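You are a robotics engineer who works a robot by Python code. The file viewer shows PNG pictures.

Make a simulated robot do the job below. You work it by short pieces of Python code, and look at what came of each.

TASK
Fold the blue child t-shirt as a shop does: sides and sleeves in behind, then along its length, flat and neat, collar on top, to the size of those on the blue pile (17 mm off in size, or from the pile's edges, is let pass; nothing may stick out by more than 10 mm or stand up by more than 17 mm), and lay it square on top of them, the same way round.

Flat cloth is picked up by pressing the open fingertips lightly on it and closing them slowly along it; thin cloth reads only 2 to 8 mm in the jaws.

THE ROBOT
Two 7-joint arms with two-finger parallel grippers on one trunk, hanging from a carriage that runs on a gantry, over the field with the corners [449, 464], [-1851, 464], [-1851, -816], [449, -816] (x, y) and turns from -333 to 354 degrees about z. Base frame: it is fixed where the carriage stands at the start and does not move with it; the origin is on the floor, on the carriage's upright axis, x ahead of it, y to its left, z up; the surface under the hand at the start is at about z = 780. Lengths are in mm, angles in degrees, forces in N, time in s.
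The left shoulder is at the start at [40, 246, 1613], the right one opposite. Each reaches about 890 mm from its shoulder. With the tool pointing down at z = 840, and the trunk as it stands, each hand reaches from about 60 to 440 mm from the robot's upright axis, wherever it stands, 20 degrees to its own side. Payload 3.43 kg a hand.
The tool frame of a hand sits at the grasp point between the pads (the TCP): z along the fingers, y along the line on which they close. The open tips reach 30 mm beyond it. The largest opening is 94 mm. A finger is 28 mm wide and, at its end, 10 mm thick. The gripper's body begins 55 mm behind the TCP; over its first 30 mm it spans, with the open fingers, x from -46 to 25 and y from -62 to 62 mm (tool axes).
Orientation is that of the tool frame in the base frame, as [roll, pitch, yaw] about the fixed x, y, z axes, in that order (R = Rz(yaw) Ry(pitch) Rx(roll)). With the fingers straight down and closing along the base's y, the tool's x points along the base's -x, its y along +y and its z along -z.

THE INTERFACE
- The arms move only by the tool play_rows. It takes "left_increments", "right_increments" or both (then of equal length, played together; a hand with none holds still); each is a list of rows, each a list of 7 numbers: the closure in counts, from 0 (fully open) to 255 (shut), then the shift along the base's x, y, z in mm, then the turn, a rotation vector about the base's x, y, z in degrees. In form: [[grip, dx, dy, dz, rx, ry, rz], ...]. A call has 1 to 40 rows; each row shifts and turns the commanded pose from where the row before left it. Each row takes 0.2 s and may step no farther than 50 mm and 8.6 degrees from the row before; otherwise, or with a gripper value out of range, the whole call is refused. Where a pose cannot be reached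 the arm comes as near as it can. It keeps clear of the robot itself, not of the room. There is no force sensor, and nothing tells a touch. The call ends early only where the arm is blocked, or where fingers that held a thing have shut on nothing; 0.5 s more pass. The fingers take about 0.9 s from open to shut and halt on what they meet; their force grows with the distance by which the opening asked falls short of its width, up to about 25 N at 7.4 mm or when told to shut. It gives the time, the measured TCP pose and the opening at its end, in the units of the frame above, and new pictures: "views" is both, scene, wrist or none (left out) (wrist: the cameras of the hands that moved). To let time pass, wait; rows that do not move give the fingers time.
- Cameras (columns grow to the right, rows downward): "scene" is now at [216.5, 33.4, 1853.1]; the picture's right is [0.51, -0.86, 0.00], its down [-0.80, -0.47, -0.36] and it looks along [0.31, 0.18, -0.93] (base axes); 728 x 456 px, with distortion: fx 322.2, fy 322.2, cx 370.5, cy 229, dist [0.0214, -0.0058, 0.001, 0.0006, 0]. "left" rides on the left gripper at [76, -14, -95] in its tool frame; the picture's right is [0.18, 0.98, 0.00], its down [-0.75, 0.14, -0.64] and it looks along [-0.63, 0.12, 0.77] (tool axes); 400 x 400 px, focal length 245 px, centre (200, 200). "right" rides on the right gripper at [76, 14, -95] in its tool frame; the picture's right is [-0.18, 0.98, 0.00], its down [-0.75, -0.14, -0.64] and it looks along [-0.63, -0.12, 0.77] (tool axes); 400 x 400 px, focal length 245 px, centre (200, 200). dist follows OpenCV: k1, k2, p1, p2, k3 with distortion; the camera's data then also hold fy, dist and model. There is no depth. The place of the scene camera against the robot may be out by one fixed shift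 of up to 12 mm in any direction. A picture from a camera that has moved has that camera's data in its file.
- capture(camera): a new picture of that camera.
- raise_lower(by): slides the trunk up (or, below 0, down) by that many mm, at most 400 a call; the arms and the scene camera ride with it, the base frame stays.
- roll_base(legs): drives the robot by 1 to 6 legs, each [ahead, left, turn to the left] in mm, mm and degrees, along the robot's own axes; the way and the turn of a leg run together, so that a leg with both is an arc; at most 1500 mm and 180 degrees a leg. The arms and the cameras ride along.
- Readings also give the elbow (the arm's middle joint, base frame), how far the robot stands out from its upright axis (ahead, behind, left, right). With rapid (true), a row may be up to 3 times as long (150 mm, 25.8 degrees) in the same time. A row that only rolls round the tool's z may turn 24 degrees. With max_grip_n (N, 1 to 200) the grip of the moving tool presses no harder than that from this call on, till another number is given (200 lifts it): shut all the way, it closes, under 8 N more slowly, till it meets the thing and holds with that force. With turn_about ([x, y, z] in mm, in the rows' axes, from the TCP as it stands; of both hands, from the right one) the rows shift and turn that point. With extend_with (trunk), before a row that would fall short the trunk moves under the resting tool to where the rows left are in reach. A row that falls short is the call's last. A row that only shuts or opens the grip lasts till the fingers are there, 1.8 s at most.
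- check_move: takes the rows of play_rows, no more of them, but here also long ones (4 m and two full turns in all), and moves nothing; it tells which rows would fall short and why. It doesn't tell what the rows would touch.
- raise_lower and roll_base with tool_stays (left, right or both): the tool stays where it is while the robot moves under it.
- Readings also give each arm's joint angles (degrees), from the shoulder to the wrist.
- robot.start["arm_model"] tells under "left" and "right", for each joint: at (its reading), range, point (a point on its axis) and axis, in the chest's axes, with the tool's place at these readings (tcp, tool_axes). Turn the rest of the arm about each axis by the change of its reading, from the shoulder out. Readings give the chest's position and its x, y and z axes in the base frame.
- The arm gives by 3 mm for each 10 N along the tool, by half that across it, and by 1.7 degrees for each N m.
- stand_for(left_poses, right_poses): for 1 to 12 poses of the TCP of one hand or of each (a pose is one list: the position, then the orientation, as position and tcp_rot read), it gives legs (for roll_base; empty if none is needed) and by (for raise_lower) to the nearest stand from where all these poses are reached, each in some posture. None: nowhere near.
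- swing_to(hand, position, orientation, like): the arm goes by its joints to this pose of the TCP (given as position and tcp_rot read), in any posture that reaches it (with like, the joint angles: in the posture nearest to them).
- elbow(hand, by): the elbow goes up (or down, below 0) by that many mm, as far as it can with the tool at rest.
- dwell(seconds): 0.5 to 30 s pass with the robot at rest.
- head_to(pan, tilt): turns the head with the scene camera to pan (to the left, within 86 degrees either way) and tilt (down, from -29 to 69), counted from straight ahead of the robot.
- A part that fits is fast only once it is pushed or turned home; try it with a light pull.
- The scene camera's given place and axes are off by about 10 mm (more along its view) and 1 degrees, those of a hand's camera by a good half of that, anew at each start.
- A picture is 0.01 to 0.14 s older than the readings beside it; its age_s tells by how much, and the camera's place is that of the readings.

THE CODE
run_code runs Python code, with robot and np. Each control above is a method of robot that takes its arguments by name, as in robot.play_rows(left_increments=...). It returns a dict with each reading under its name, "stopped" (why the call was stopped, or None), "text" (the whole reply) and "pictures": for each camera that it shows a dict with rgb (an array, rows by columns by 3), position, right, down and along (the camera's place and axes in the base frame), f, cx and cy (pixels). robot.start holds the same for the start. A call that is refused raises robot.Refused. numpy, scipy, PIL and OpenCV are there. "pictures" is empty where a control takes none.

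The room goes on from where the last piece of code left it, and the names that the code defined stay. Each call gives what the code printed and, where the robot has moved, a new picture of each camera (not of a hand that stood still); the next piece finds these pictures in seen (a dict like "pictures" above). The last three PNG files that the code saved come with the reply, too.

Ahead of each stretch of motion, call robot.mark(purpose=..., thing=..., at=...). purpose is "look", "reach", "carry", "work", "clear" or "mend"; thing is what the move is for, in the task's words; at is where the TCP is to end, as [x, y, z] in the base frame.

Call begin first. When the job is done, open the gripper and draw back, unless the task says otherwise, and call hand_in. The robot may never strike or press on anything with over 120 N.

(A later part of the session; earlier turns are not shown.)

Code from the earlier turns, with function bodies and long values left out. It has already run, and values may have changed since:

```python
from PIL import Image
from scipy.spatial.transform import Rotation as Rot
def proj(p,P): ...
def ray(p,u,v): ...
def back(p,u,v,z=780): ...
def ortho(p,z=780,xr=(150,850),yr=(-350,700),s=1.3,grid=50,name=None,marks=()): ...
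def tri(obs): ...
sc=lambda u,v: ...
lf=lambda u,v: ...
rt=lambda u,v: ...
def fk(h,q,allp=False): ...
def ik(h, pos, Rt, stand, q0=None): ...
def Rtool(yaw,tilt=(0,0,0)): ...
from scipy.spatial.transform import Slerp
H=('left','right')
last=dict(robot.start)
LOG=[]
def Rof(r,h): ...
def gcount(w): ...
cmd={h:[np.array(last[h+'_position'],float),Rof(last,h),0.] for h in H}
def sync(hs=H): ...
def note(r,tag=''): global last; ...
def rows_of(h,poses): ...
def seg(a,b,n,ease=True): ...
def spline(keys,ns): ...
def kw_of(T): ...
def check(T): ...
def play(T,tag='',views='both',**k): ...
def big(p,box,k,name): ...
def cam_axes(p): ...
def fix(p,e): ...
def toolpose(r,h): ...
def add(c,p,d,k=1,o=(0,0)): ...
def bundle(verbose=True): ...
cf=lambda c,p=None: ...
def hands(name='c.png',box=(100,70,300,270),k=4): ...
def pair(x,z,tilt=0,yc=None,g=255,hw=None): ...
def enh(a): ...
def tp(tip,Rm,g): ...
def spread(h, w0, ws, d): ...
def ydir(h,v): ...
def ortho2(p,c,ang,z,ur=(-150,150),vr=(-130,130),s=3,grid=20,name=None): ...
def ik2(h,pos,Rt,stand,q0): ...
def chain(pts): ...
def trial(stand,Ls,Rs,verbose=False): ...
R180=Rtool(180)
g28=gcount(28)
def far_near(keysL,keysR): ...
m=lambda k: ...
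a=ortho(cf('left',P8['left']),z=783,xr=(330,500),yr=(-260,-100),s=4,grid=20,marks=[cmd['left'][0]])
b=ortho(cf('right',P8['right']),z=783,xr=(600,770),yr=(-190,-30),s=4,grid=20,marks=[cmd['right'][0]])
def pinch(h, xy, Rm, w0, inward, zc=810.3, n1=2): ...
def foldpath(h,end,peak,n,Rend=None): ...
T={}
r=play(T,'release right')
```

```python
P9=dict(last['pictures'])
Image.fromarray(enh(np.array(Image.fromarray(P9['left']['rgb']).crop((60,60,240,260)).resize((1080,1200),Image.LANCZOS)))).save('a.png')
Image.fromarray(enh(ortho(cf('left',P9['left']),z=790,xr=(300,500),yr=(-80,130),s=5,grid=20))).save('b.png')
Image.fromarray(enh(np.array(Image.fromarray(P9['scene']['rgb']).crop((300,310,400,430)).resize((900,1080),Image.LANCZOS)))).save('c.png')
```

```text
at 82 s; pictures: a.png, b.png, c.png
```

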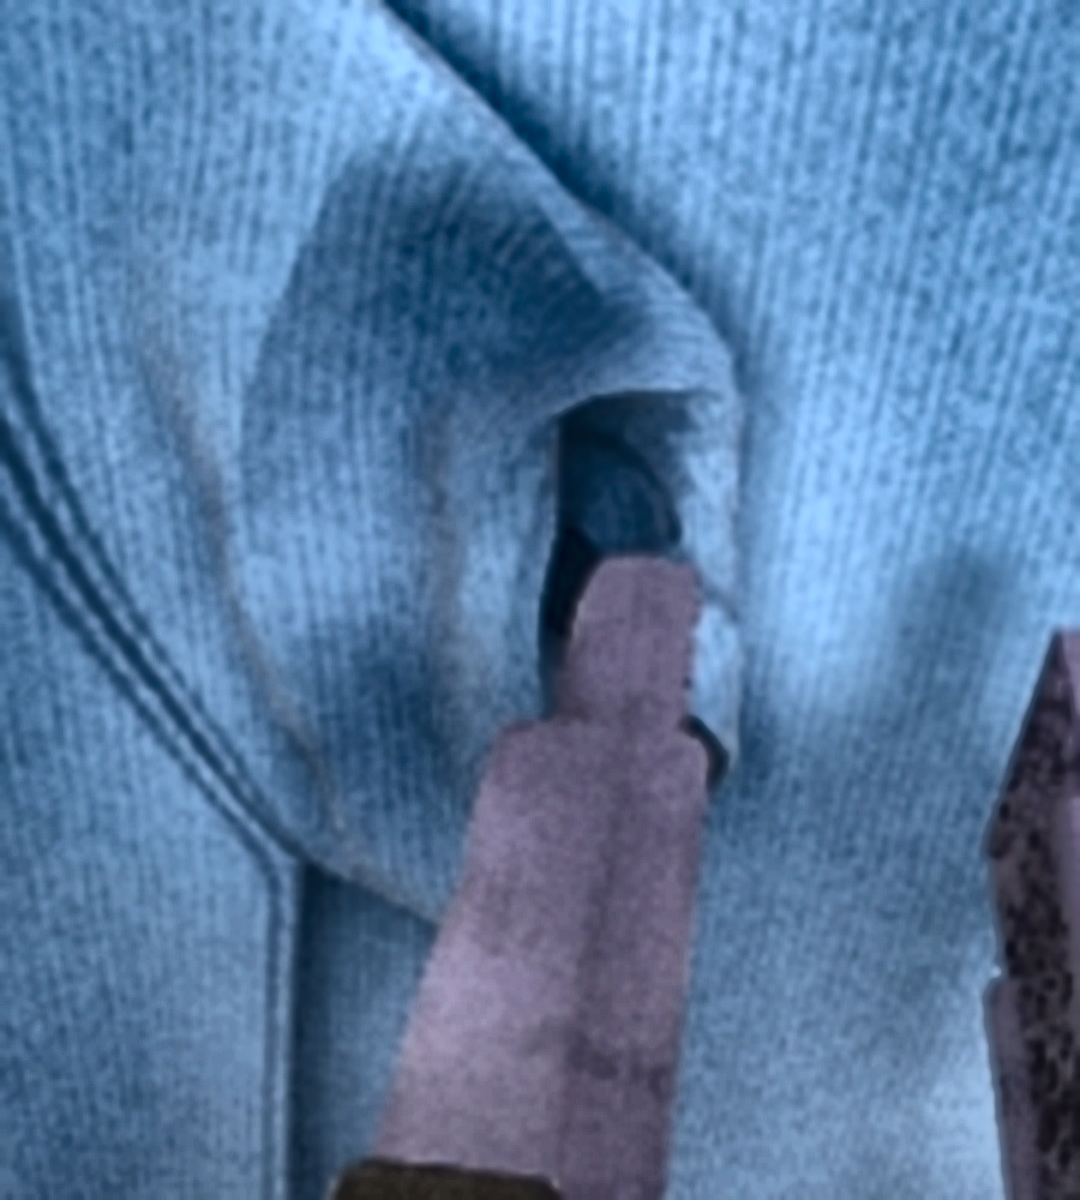

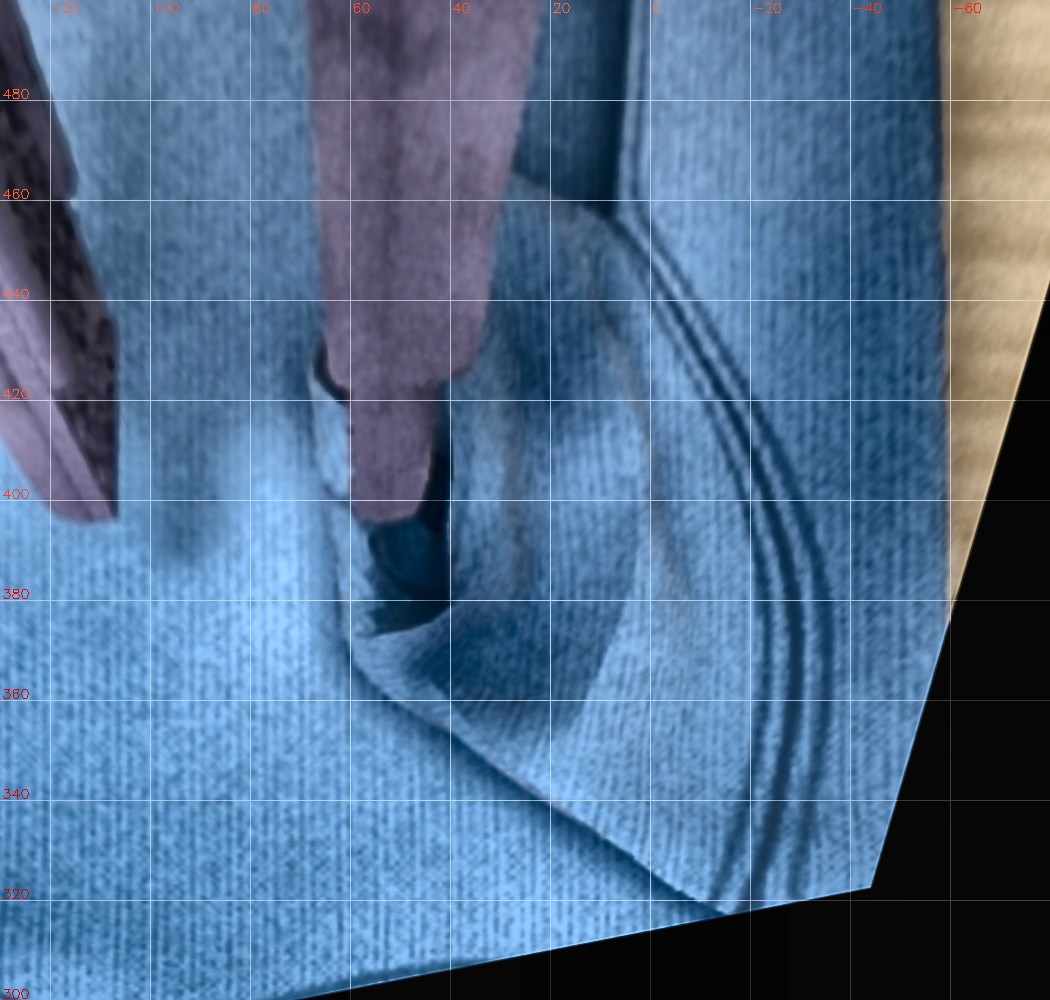

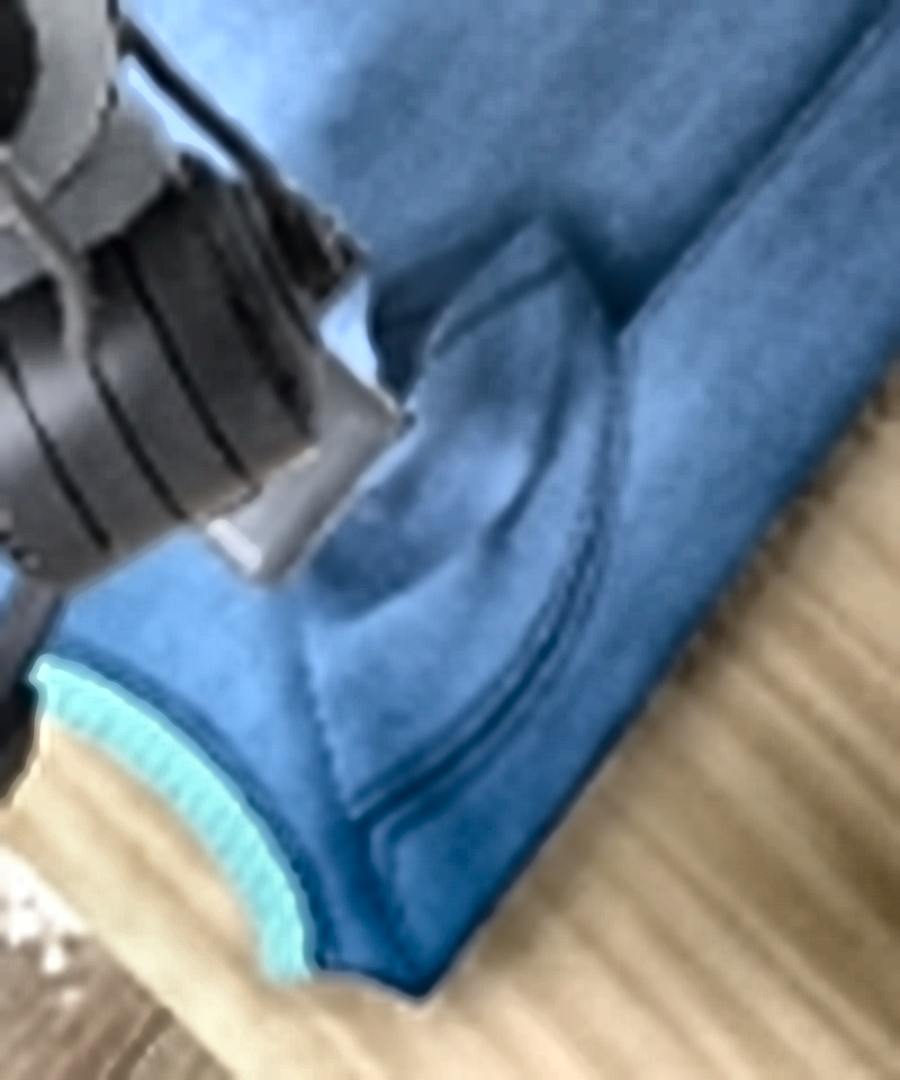

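```python
Rs=Rtool(180,(2.5,0,0));print('low finger is -y:',(Rs@[0,-1,0])[2])
c=cmd['left']
tr=spline([tuple(c),tp([387,14,815],Rs,gcount(6)),tp([387,10,793],Rs,gcount(6)),tp([387,10,782.6],Rs,gcount(6))],[4,2,2])
p,Rm,_=tr[-1];d=Rm[:,1]*np.sign(Rm[1,1]);prev=6
tr.append((p+[0,0,-0.01],Rm,gcount(6)))
for w in [15,25,35,45,55,65,75,85,85]:
    tr.append((p+d*(prev-6)/2,Rm,gcount(w)));prev=w
p=tr[-1][0]
tr+=[(p+[0,0,10],Rm,gcount(85)),(p+[0,0,35],Rm,gcount(85)),(p+[0,5,58],Rm,gcount(85))]
T={'left':tr};check(T)
robot.mark(purpose='mend',thing='curled sleeve tip of the blue t-shirt',at=[387.,49.,816.])
r=play(T,'spread sleeve R')
Image.fromarray(enh(ortho(cf('left',r['pictures']['left']),z=788,xr=(300,500),yr=(-80,130),s=5,grid=20))).save('b.png')
```

```text
low finger is -y: -0.043619387365336125
left_increments 21 max step 25.0 0.6
every row is in reach
spread sleeve R t 87.3 stopped None base [236.1, -81.5, 7.8] chest [237.7, -80.4, 1452.1]
   left [387.5, 52.9, 872.6] [177.9, 0.1, 179.8] w 84.5 q [-3.8, 28.5, -51.3, 109.2, -70.9, -76.5, 117.4] cmd [387.   53.2 872.3]
   right [697.7, -8.5, 863.3] [-179.8, -0.2, 180.0] w 34.2 q [51.4, -2.3, -83.9, 43.1, -64.1, -30.4, 134.1] cmd [697.  -8. 863.]
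at 87 s; pictures: scene, left, b.png
```

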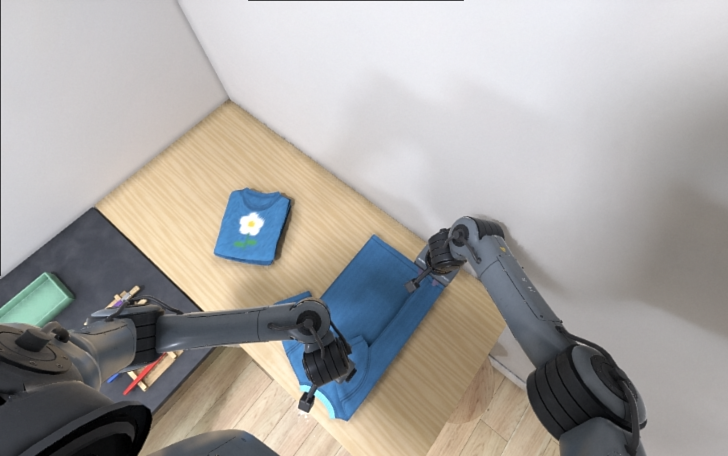

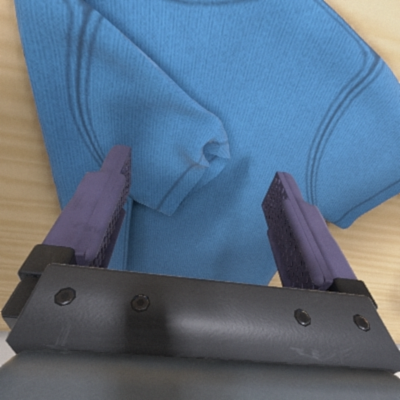

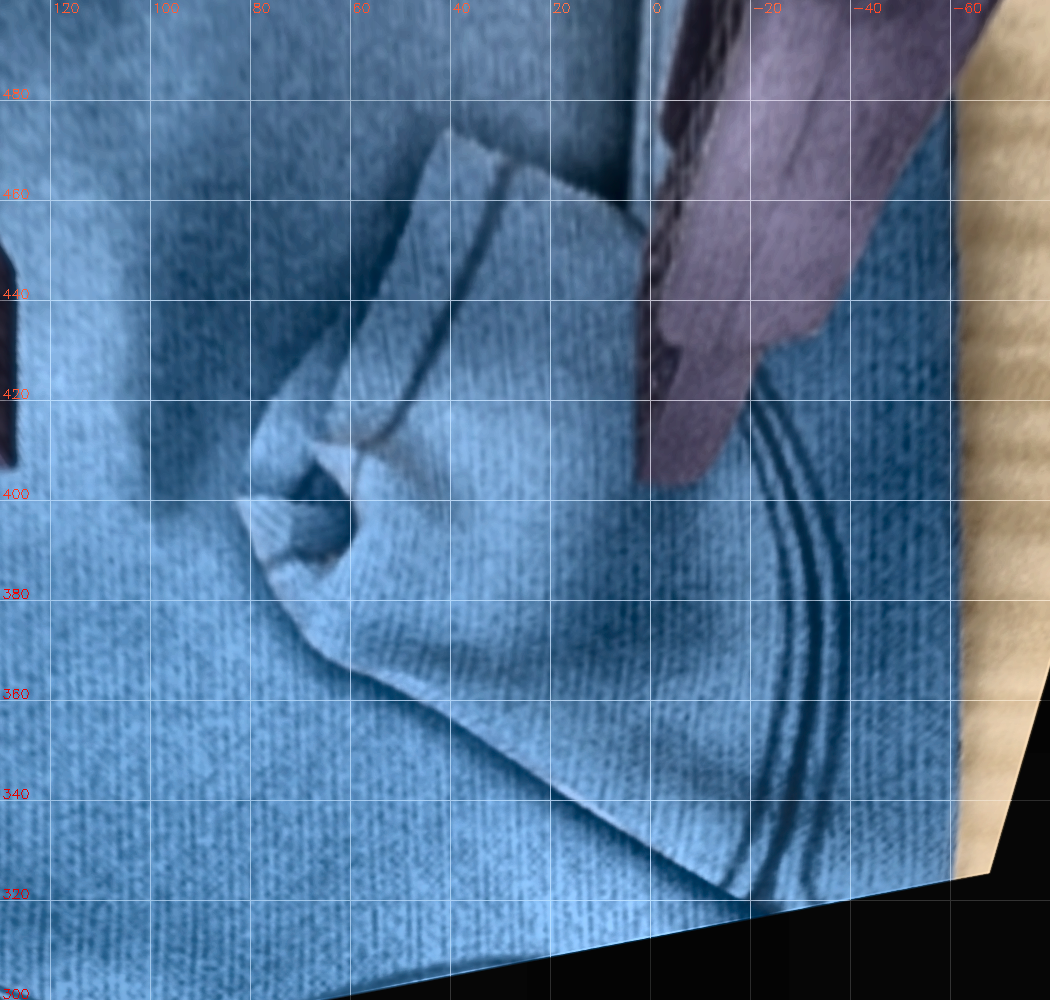

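```python
robot.mark(purpose='reach',thing='left sleeve and hem corner of the blue t-shirt',at=[697.,170.,850.])
r=robot.roll_base(legs=[[0,214,-15.6]]);note(r,'roll');sync()
P10=dict(r['pictures'])
Image.fromarray(enh(ortho(cf('scene',P10['scene']),z=784,xr=(230,760),yr=(-120,320),s=2.2))).save('a.png')
```

```text
roll t 89.2 stopped None base [238.0, 129.0, -7.2] chest [236.5, 128.9, 1452.1]
   left [416.1, 218.3, 872.3] [177.8, 0.1, 164.6] w 84.5 q [-3.8, 28.5, -51.3, 109.1, -70.8, -76.6, 117.4] cmd [387.   53.2 872.3]
   right [699.2, 77.6, 863.2] [-179.8, -0.2, 164.7] w 34.2 q [51.4, -2.3, -83.9, 43.1, -64.1, -30.3, 134.1] cmd [697.  -8. 863.]
at 89 s; pictures: scene, right, left, a.png
```

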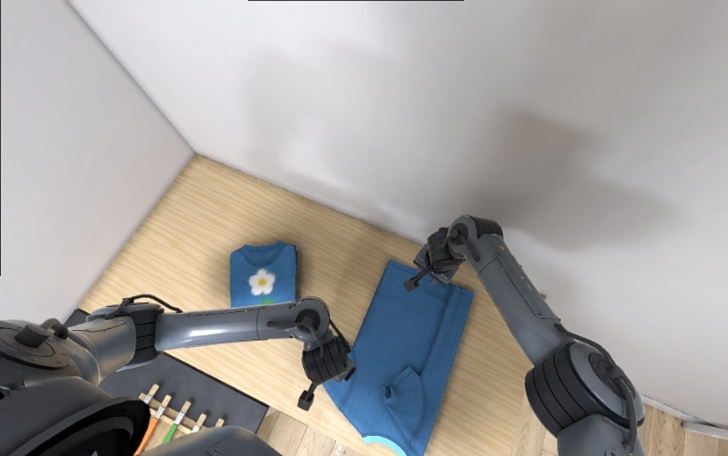

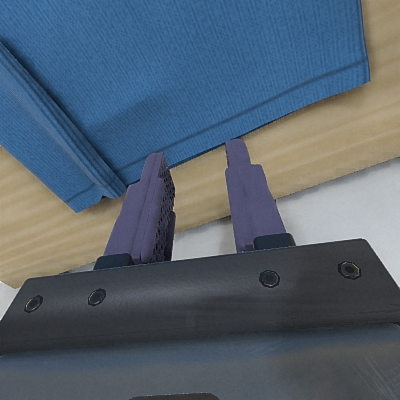

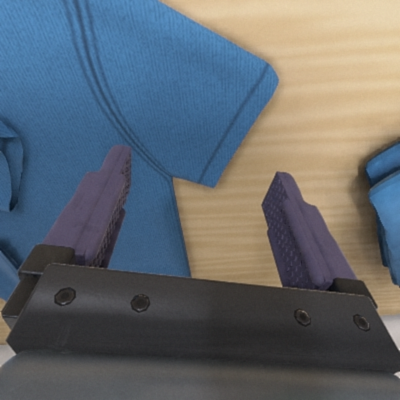

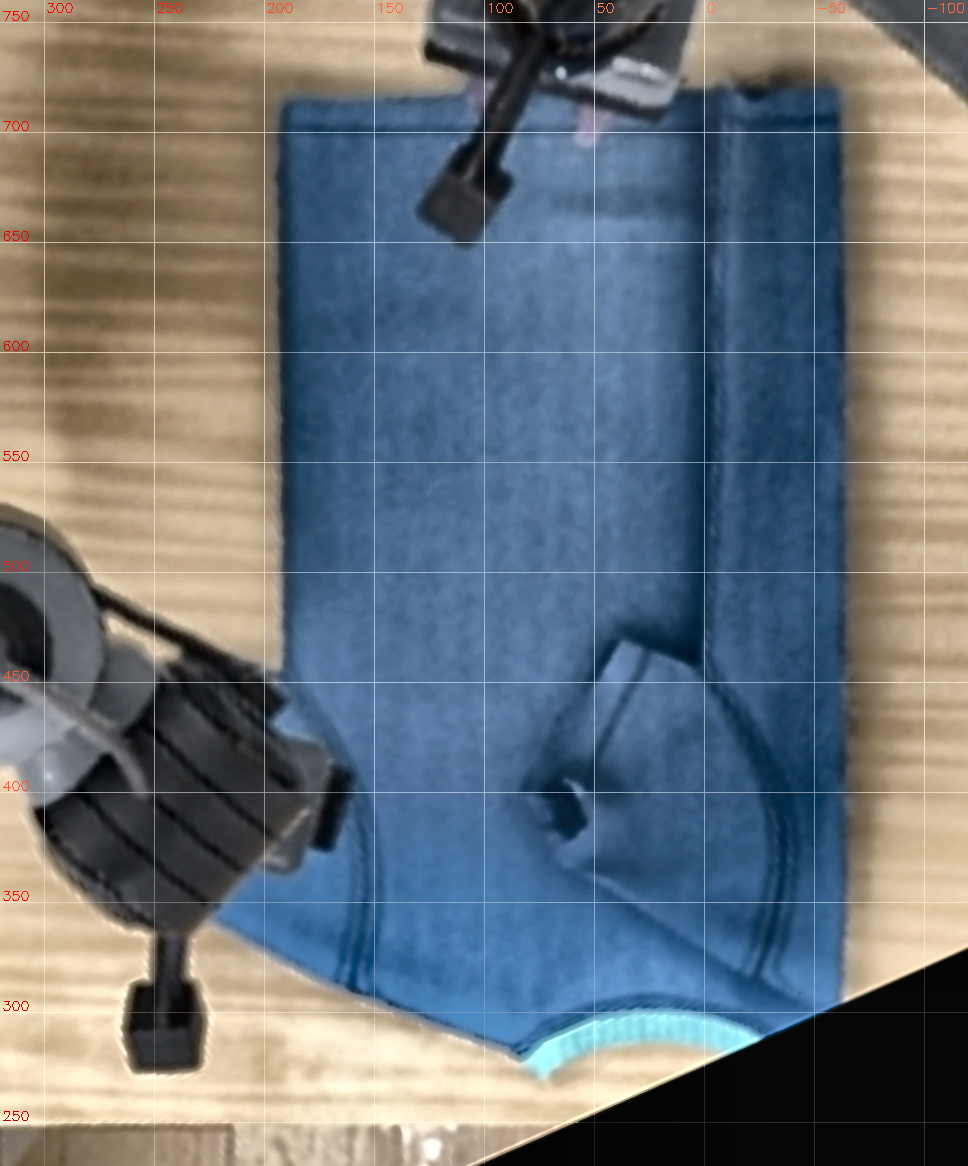

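```python
a=ortho(cf('left',P10['left']),z=783,xr=(320,500),yr=(140,320),s=3.5,grid=20)
b=ortho(cf('right',P10['right']),z=783,xr=(580,760),yr=(-80,220),s=3.5,grid=20)
Image.fromarray(np.hstack([a,b])).save('b.png')
print(tri([(cf('left',P10['left']),8,143),(cf('scene',P10['scene']),391,387)]))
big(P10['left'],(0,90,80,250),6,'a.png')
T={'left':spline([tuple(cmd['left']),(np.array([560,235,880.]),Rtool(175),g28),(np.array([680,185,862.]),R180,g28),(np.array([696,172,848.]),R180,g28)],[5,6,4]),
   'right':spline([tuple(cmd['right']),(np.array([520,20,885.]),Rtool(172),g28),(np.array([395,140,875.]),R180,g28),(np.array([380,260,848.]),R180,g28)],[6,5,4])}
check(T)
```

```text
Traceback (most recent call last):
  File "code40", line 1, in <module>
    a=ortho(cf('left',P10['left']),z=783,xr=(320,500),yr=(140,320),s=3.5,grid=20)
                      ~~~^^^^^^^^
KeyError: 'left'
at 89 s; pictures: none, as the robot has not moved
```

```python
print(list(seen.keys()))
for h in H:
    P10[h]=robot.capture(camera=h)['pictures'][h]
a=ortho(cf('left',P10['left']),z=783,xr=(320,500),yr=(140,320),s=3.5,grid=20)
b=ortho(cf('right',P10['right']),z=783,xr=(580,760),yr=(-80,220),s=3.5,grid=20)
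Image.fromarray(np.hstack([a,b])).save('b.png')
print(tri([(cf('left',P10['left']),8,143),(cf('scene',P10['scene']),391,387)]))
big(P10['left'],(0,90,80,250),6,'a.png')
T={'left':spline([tuple(cmd['left']),(np.array([560,235,880.]),Rtool(175),g28),(np.array([680,185,862.]),R180,g28),(np.array([696,172,848.]),R180,g28)],[5,6,4]),
   'right':spline([tuple(cmd['right']),(np.array([520,20,885.]),Rtool(172),g28),(np.array([395,140,875.]),R180,g28),(np.array([380,260,848.]),R180,g28)],[6,5,4])}
check(T)
```

```text
['scene', 'right', 'left']
(array([408.60920933,  63.10461251, 776.34996074]), [2.6934539510599063, 2.693453951059953])
left_increments 15 max step 33.1 2.1
right_increments 15 max step 41.1 1.6
right hand would fall short: row 15 (row 15: the arm would meet the robot's body; short by 11.0 mm and 0.0 degrees; no clear posture reaches the last pose from here; with extend_with the robot looks for a place from which the rows are in reach)
at 89 s; pictures: scene, b.png, a.png
```

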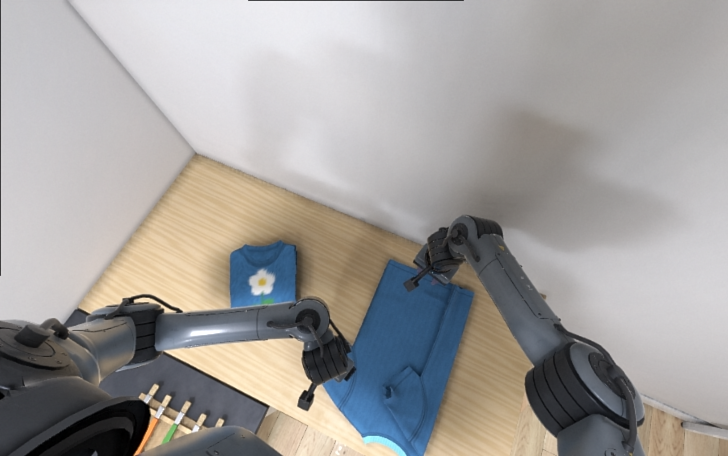

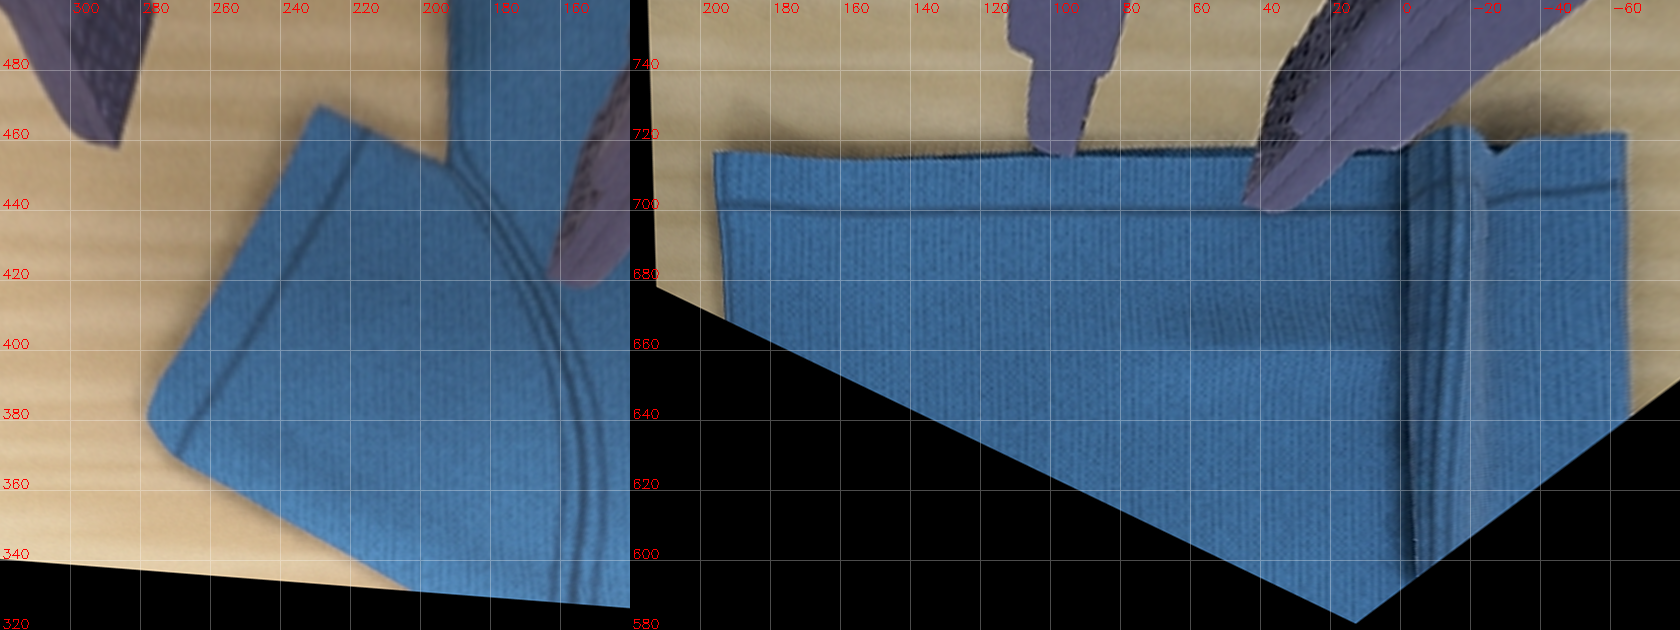

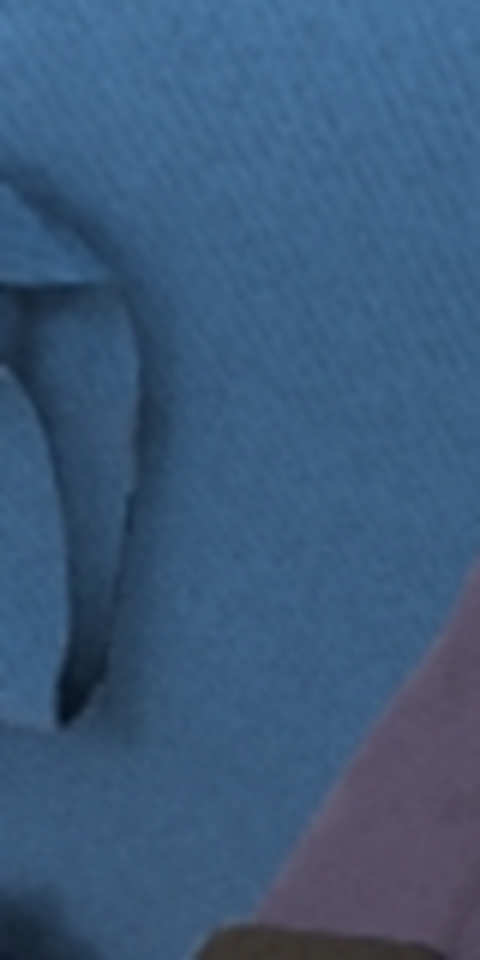

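```python
Rc=Rtool(150);nin=np.array([-0.498,-0.867]);print(Rc[:,1])
T={'left':spline([tuple(cmd['left']),(np.array([560,235,880.]),Rtool(175),g28),(np.array([680,187,862.]),R180,g28),(np.array([696,175,846.]),R180,g28)],[5,6,4]),
   'right':spline([tuple(cmd['right']),(np.array([520,20,885.]),Rtool(160),g28),(np.array([405,140,872.]),Rc,g28),(np.array([393,252,842.]),Rc,g28)],[6,5,4])}
check(T)
T2={'left':T['left']+[(np.array(p,float),R180,255) for p in [(696,175,810),(696,113,845),(696,60,821)]],'right':T['right']+[(np.array([393,252,810.]),Rc,255),(np.array([387,113,925.]),R180,255),(np.array([387,-20,826.]),Rtool(210),255)]}
check(T2)
```

```text
[5.00000000e-01 8.66025404e-01 1.22464680e-16]
left_increments 15 max step 33.1 2.1
right_increments 15 max step 41.1 2.0
every row is in reach
left_increments 18 max step 71.2 2.1
right_increments 18 max step 180.5 30.0
every row is in reach
at 89 s; pictures: scene
```

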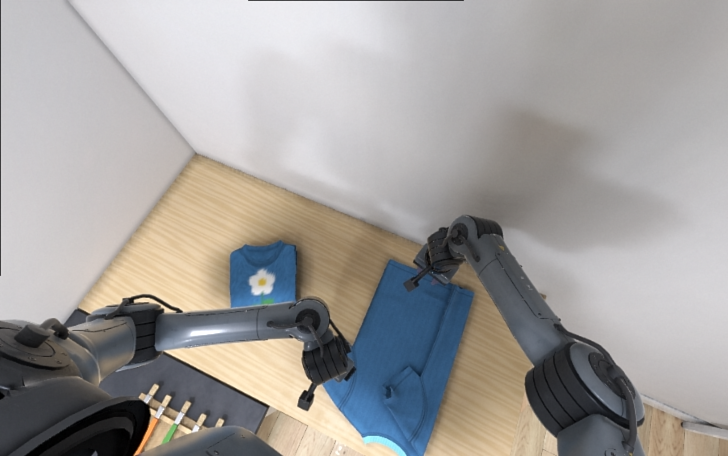

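```python
robot.mark(purpose='reach',thing='left sleeve and hem corner of the blue t-shirt',at=[393.,252.,842.])
r=play(T,'hover left side')
P11=dict(r['pictures'])
a=ortho(cf('right',P11['right']),z=783,xr=(330,490),yr=(170,330),s=4,grid=20,marks=[cmd['right'][0],cmd['right'][0][:2]-14*nin,cmd['right'][0][:2]+14*nin])
b=ortho(cf('left',P11['left']),z=783,xr=(600,760),yr=(90,250),s=4,grid=20,marks=[cmd['left'][0],cmd['left'][0]+[0,14,0]])
Image.fromarray(np.hstack([a,b])).save('b.png')
```

```text
hover left side t 92.8 stopped None base [238.1, 129.4, -7.2] chest [236.4, 129.1, 1451.8]
   left [695.6, 175.0, 845.7] [179.9, 0.2, 180.0] w 28.5 q [17.1, 5.6, -25.2, 66.2, -49.4, -74.2, 78.6] cmd [696. 175. 846.]
   right [393.3, 251.6, 841.7] [-180.0, -0.1, 150.2] w 28.3 q [11.0, -4.9, -77.6, 73.7, -47.3, -76.6, 146.5] cmd [393. 252. 842.]
at 93 s; pictures: scene, right, left, b.png
```

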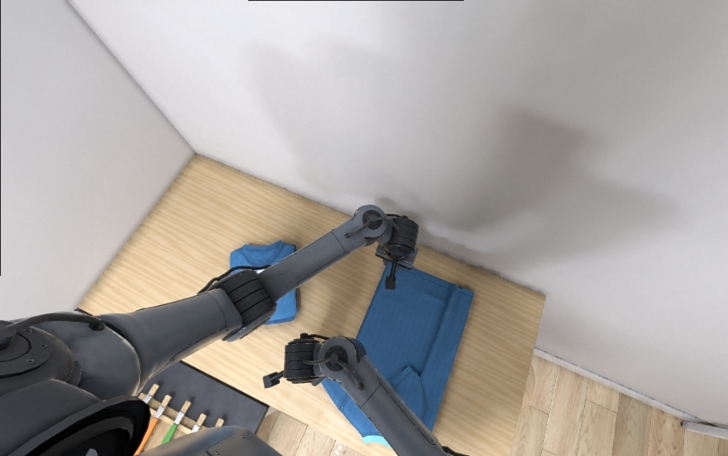

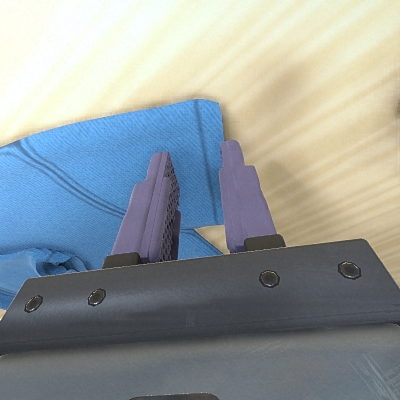

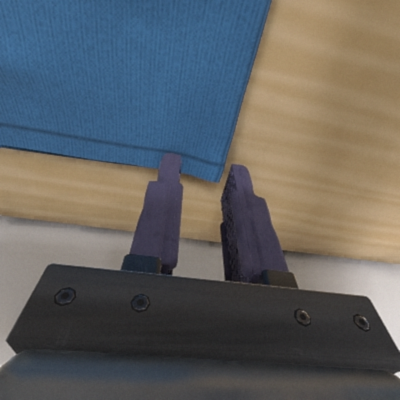

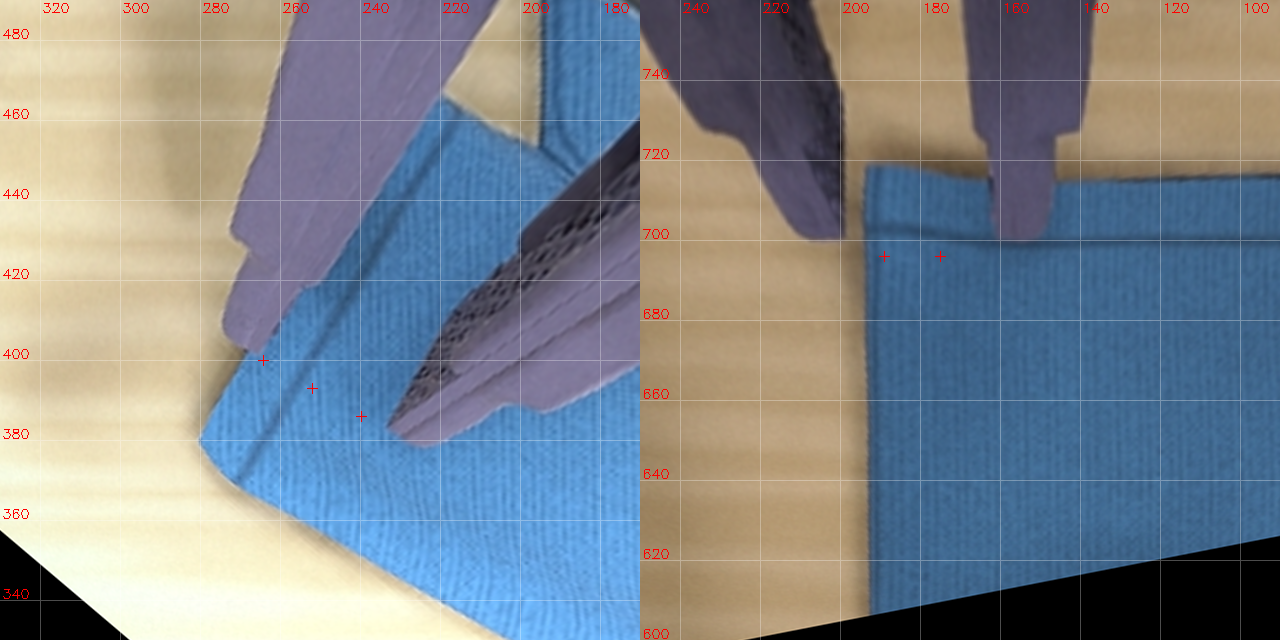

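```python
Image.fromarray(enh(np.array(Image.fromarray(P11['right']['rgb']).crop((0,225,110,315)).resize((1100,900),Image.LANCZOS)))).save('a.png')
PL=[l for l in LOG if l['tag']=='spread sleeve R' and l['cam']=='left'][0]['p']
Image.fromarray(enh(np.array(Image.fromarray(PL['rgb']).crop((140,100,250,225)).resize((880,1000),Image.LANCZOS)))).save('b.png')
ims=[]
for z in (785,792,799):
    ims.append(np.vstack([enh(ortho(cf(c,p),z=z,xr=(350,480),yr=(10,110),s=4,grid=20)) for c,p in (('left',PL),('right',P11['right']))]))
Image.fromarray(np.hstack(ims)).save('c.png')
```

```text
at 93 s; pictures: a.png, b.png, c.png
```

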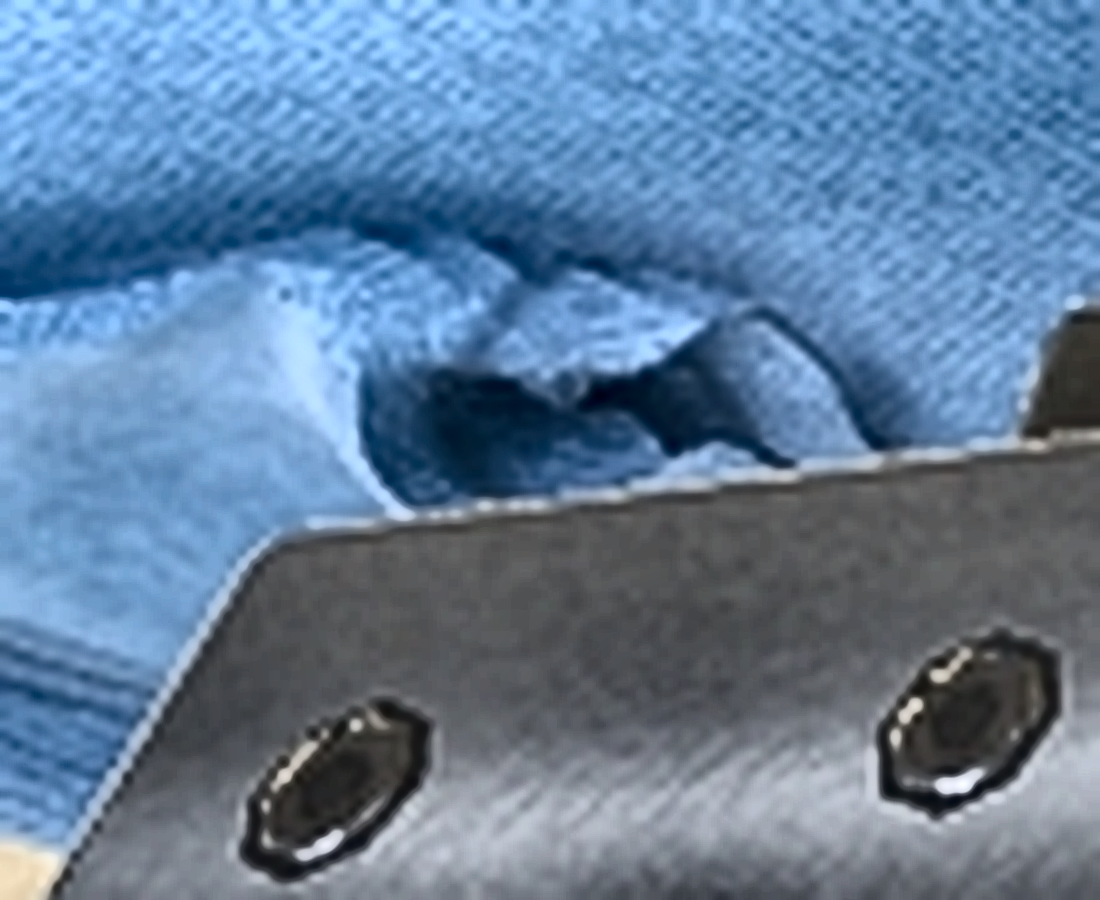

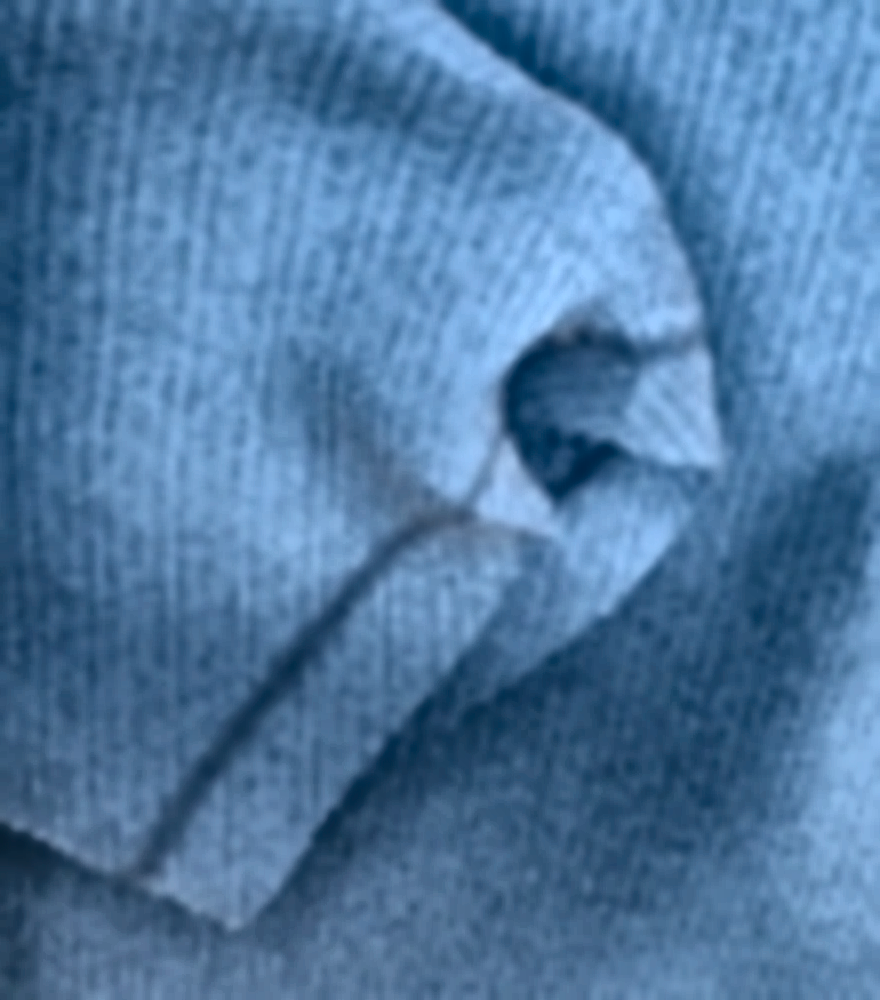

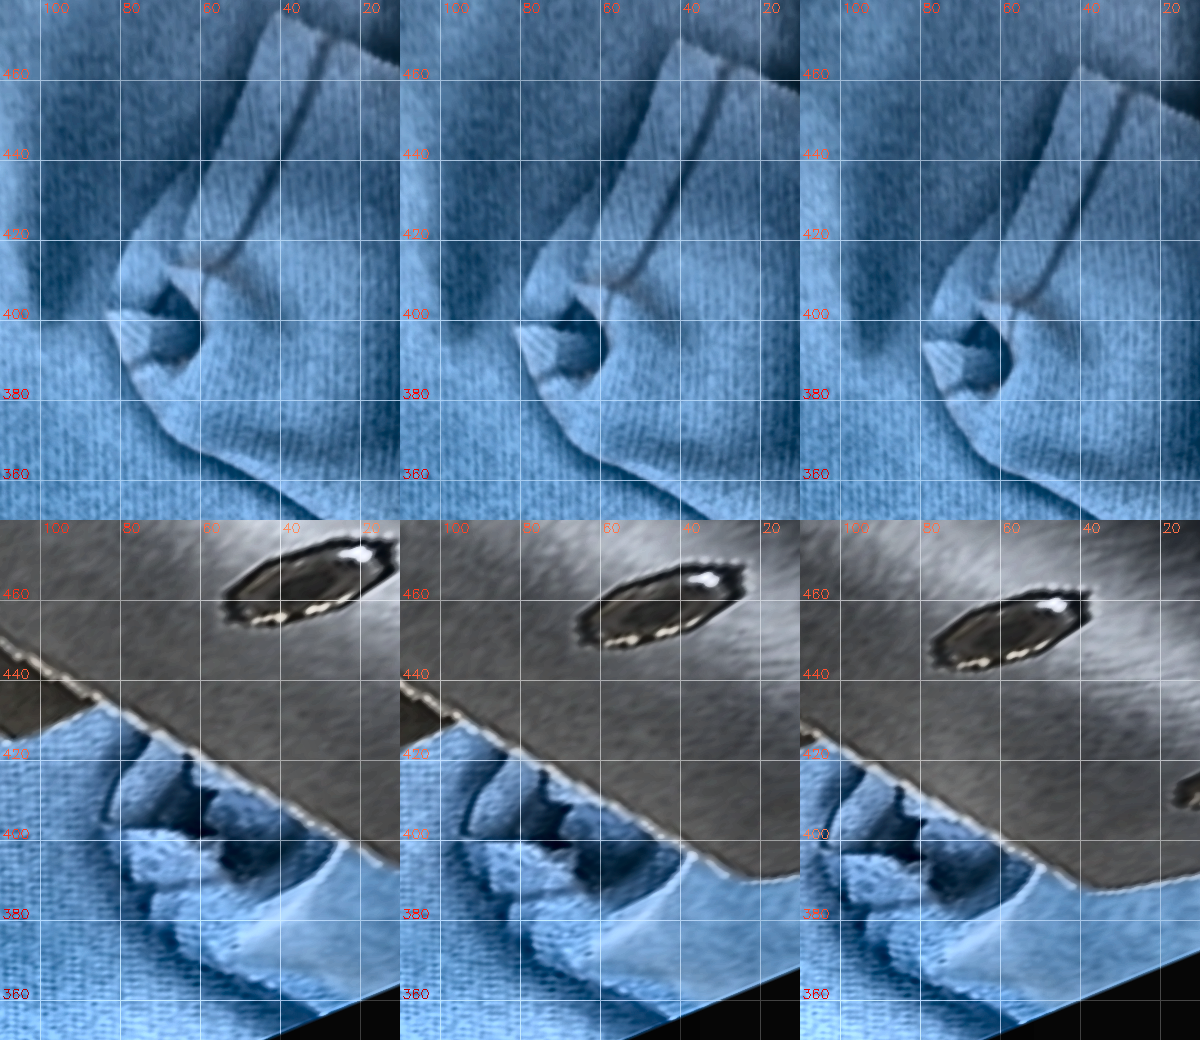

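```python
def spread_at(h,xy,yaw,d,zpin,wend,n_in,tilt=2.0,up=45,via=()):
    d=np.array([d[0],d[1],0.]);d/=np.linalg.norm(d);k=np.cross([0,0,1.],-d)
    Rs=Rtool(yaw,tilt*k);g6=gcount(6)
    assert (Rs@[0,1,0]*np.sign((Rs@[0,1,0])@d))[2]>0
    tr=spline([tuple(cmd[h])]+list(via)+[tp([xy[0],xy[1],zpin+36],Rs,g6),tp([xy[0],xy[1],zpin+10],Rs,g6),tp([xy[0],xy[1],zpin],Rs,g6)],list(n_in)+[2,2])
    p,Rm,_=tr[-1];dd=Rm[:,1]*np.sign(Rm[:,1]@d);prev=6
    tr.append((p+[0,0,-0.01],Rm,g6))
    for w in list(np.linspace(6,wend,int(np.ceil((wend-6)/10))+1)[1:])+[wend]:
        tr.append((p+dd*(prev-6)/2,Rm,gcount(w)));prev=w
    p=tr[-1][0]
    tr+=[(p+[0,0,10],Rm,gcount(wend)),(p+[0,0,28],Rm,gcount(wend)),(p+[0,0,up],Rm,gcount(wend))]
    return tr
T={'right':spread_at('right',(438,45),240,(-0.867,0.498),782.8,80,[6,6],via=[(np.array([415,150,868.]),Rtool(195),gcount(15))],up=48)}
check(T)
robot.mark(purpose='mend',thing='kinked cuff of the blue t-shirt',at=[406.,63.,816.])
r=play(T,'spread cuff R')
Image.fromarray(enh(ortho(cf('right',r['pictures']['right']),z=788,xr=(320,500),yr=(-40,140),s=5,grid=20))).save('b.png')
```

```text
right_increments 29 max step 23.8 7.5
every row is in reach
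spread cuff R t 99.3 stopped None base [238.1, 129.4, -7.2] chest [236.5, 129.2, 1451.7]
   left [695.7, 175.3, 845.8] [179.9, 0.2, 180.0] w 28.5 q [17.1, 5.6, -25.1, 66.3, -49.4, -74.3, 78.6] cmd [696. 175. 846.]
   right [407.2, 62.4, 862.9] [178.0, 0.1, -119.9] w 80.0 q [16.8, 22.0, -73.7, 99.8, -74.7, -64.8, 79.5] cmd [406.9  63.  862.1]
at 99 s; pictures: scene, right, b.png
```

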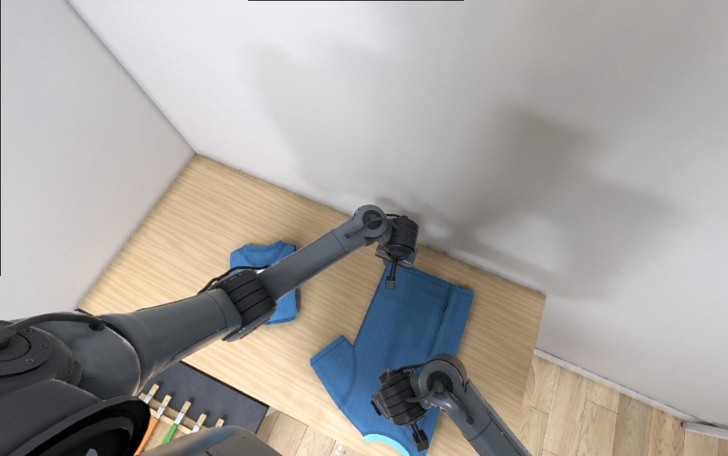

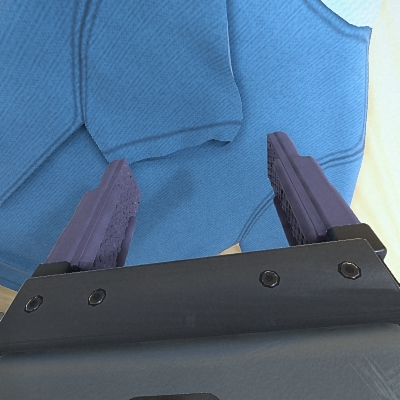

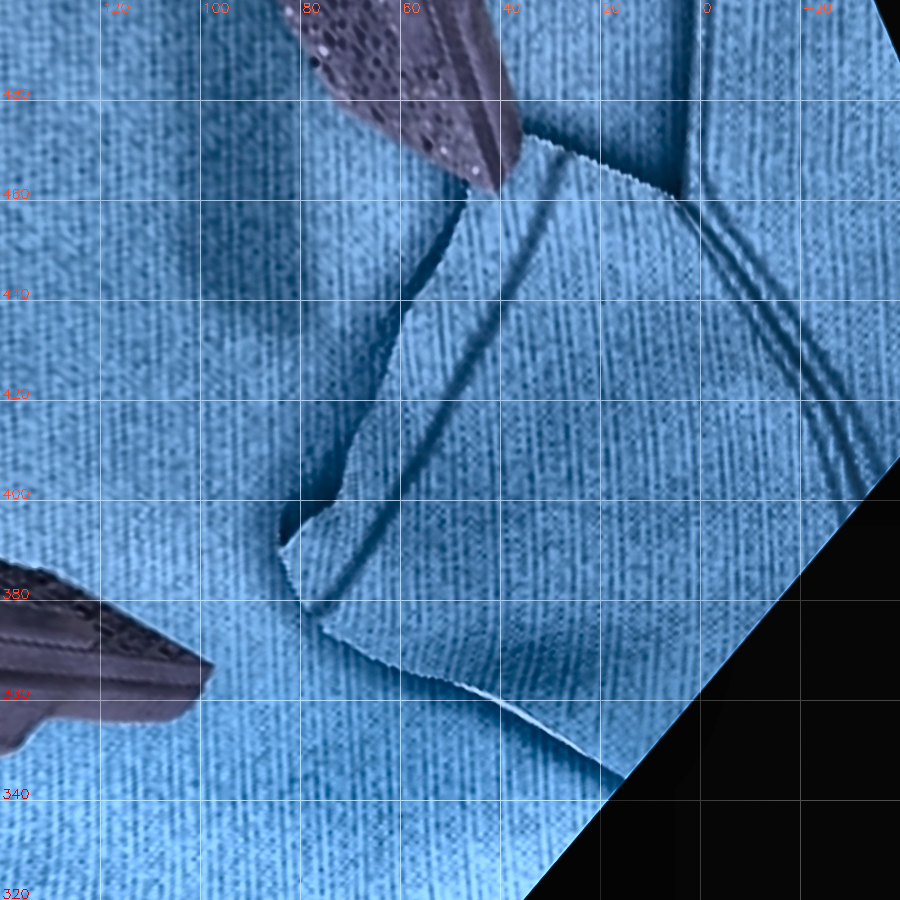

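```python
Image.fromarray(enh(ortho(cf('scene',last['pictures']['scene']),z=784,xr=(230,760),yr=(-120,320),s=2.2,marks=[(381,279),(470,229),(400,264)]))).save('a.png')
```

```text
at 99 s; pictures: a.png
```

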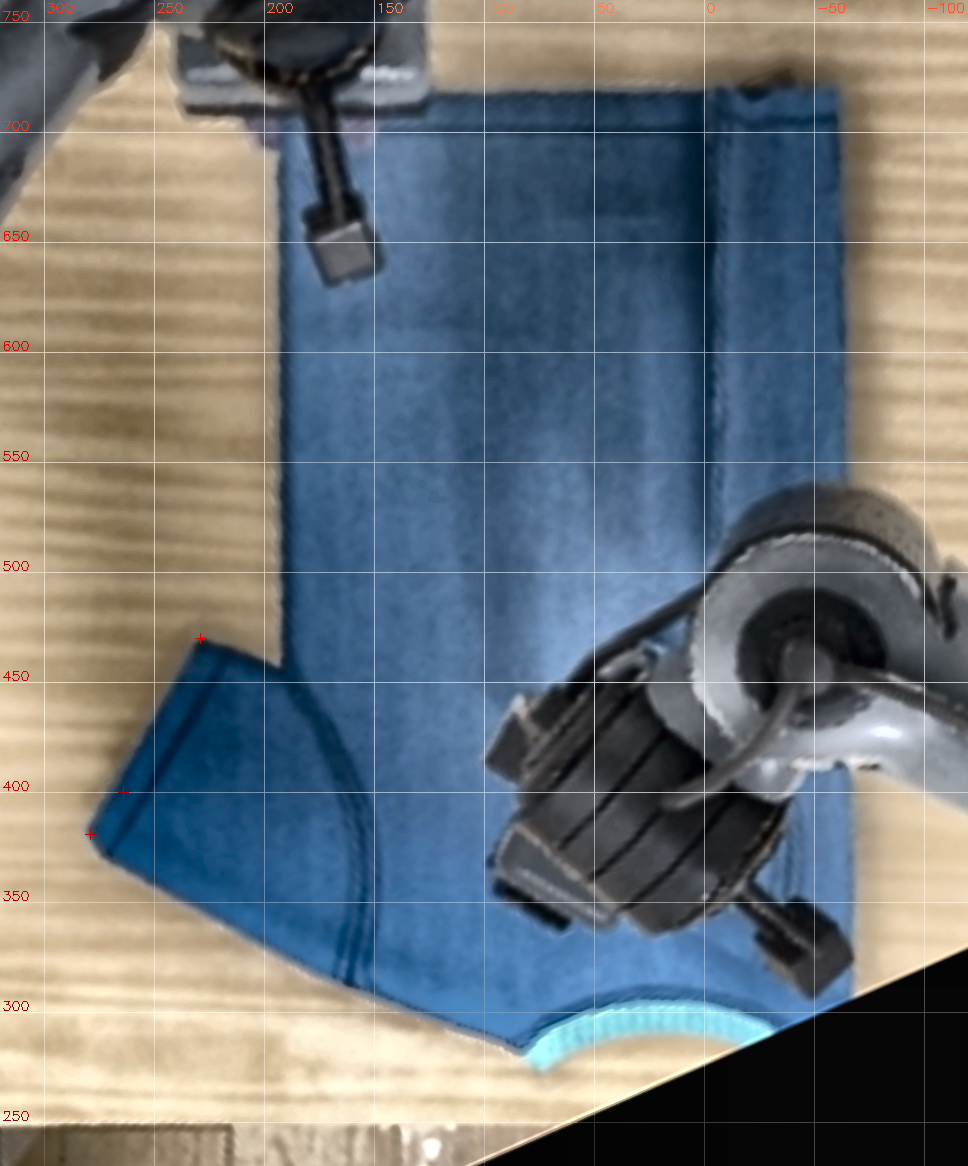

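```python
ap=spline([tuple(cmd['right']),(np.array([400,165,865.]),Rtool(195),gcount(45)),(np.array([393.5,252,838.]),Rc,g28)],[6,6])
save=cmd['right'];cmd['right']=list(ap[-1])
pr=pinch('right',(393.5,252),Rc,28,nin);cmd['right']=save
T={'right':ap+pr,'left':[tuple(cmd['left'])]*len(ap)+pinch('left',(697,175),R180,28,(0,-1))}
check(T)
robot.mark(purpose='reach',thing='left sleeve and hem corner of the blue t-shirt',at=[387.5,241.6,812.])
r=play(T,'pinch left side')
hands()
```

```text
right_increments 23 max step 18.1 7.5
left_increments 23 max step 16.1 0.0
every row is in reach
pinch left side t 104.6 stopped None base [238.1, 129.5, -7.2] chest [236.8, 129.6, 1452.4]
   left [698.6, 164.3, 812.5] [-180.0, 0.3, 179.8] w 3.5 q [20.4, 5.3, -32.1, 57.4, -40.9, -67.0, 75.0] cmd [697.  163.  810.3]
   right [388.9, 243.3, 812.9] [179.7, 0.0, 150.0] w 2.7 q [8.2, -2.4, -79.0, 72.5, -29.2, -74.3, 129.8] cmd [387.5 241.6 810.3]
at 105 s; pictures: scene, right, left, c.png
```

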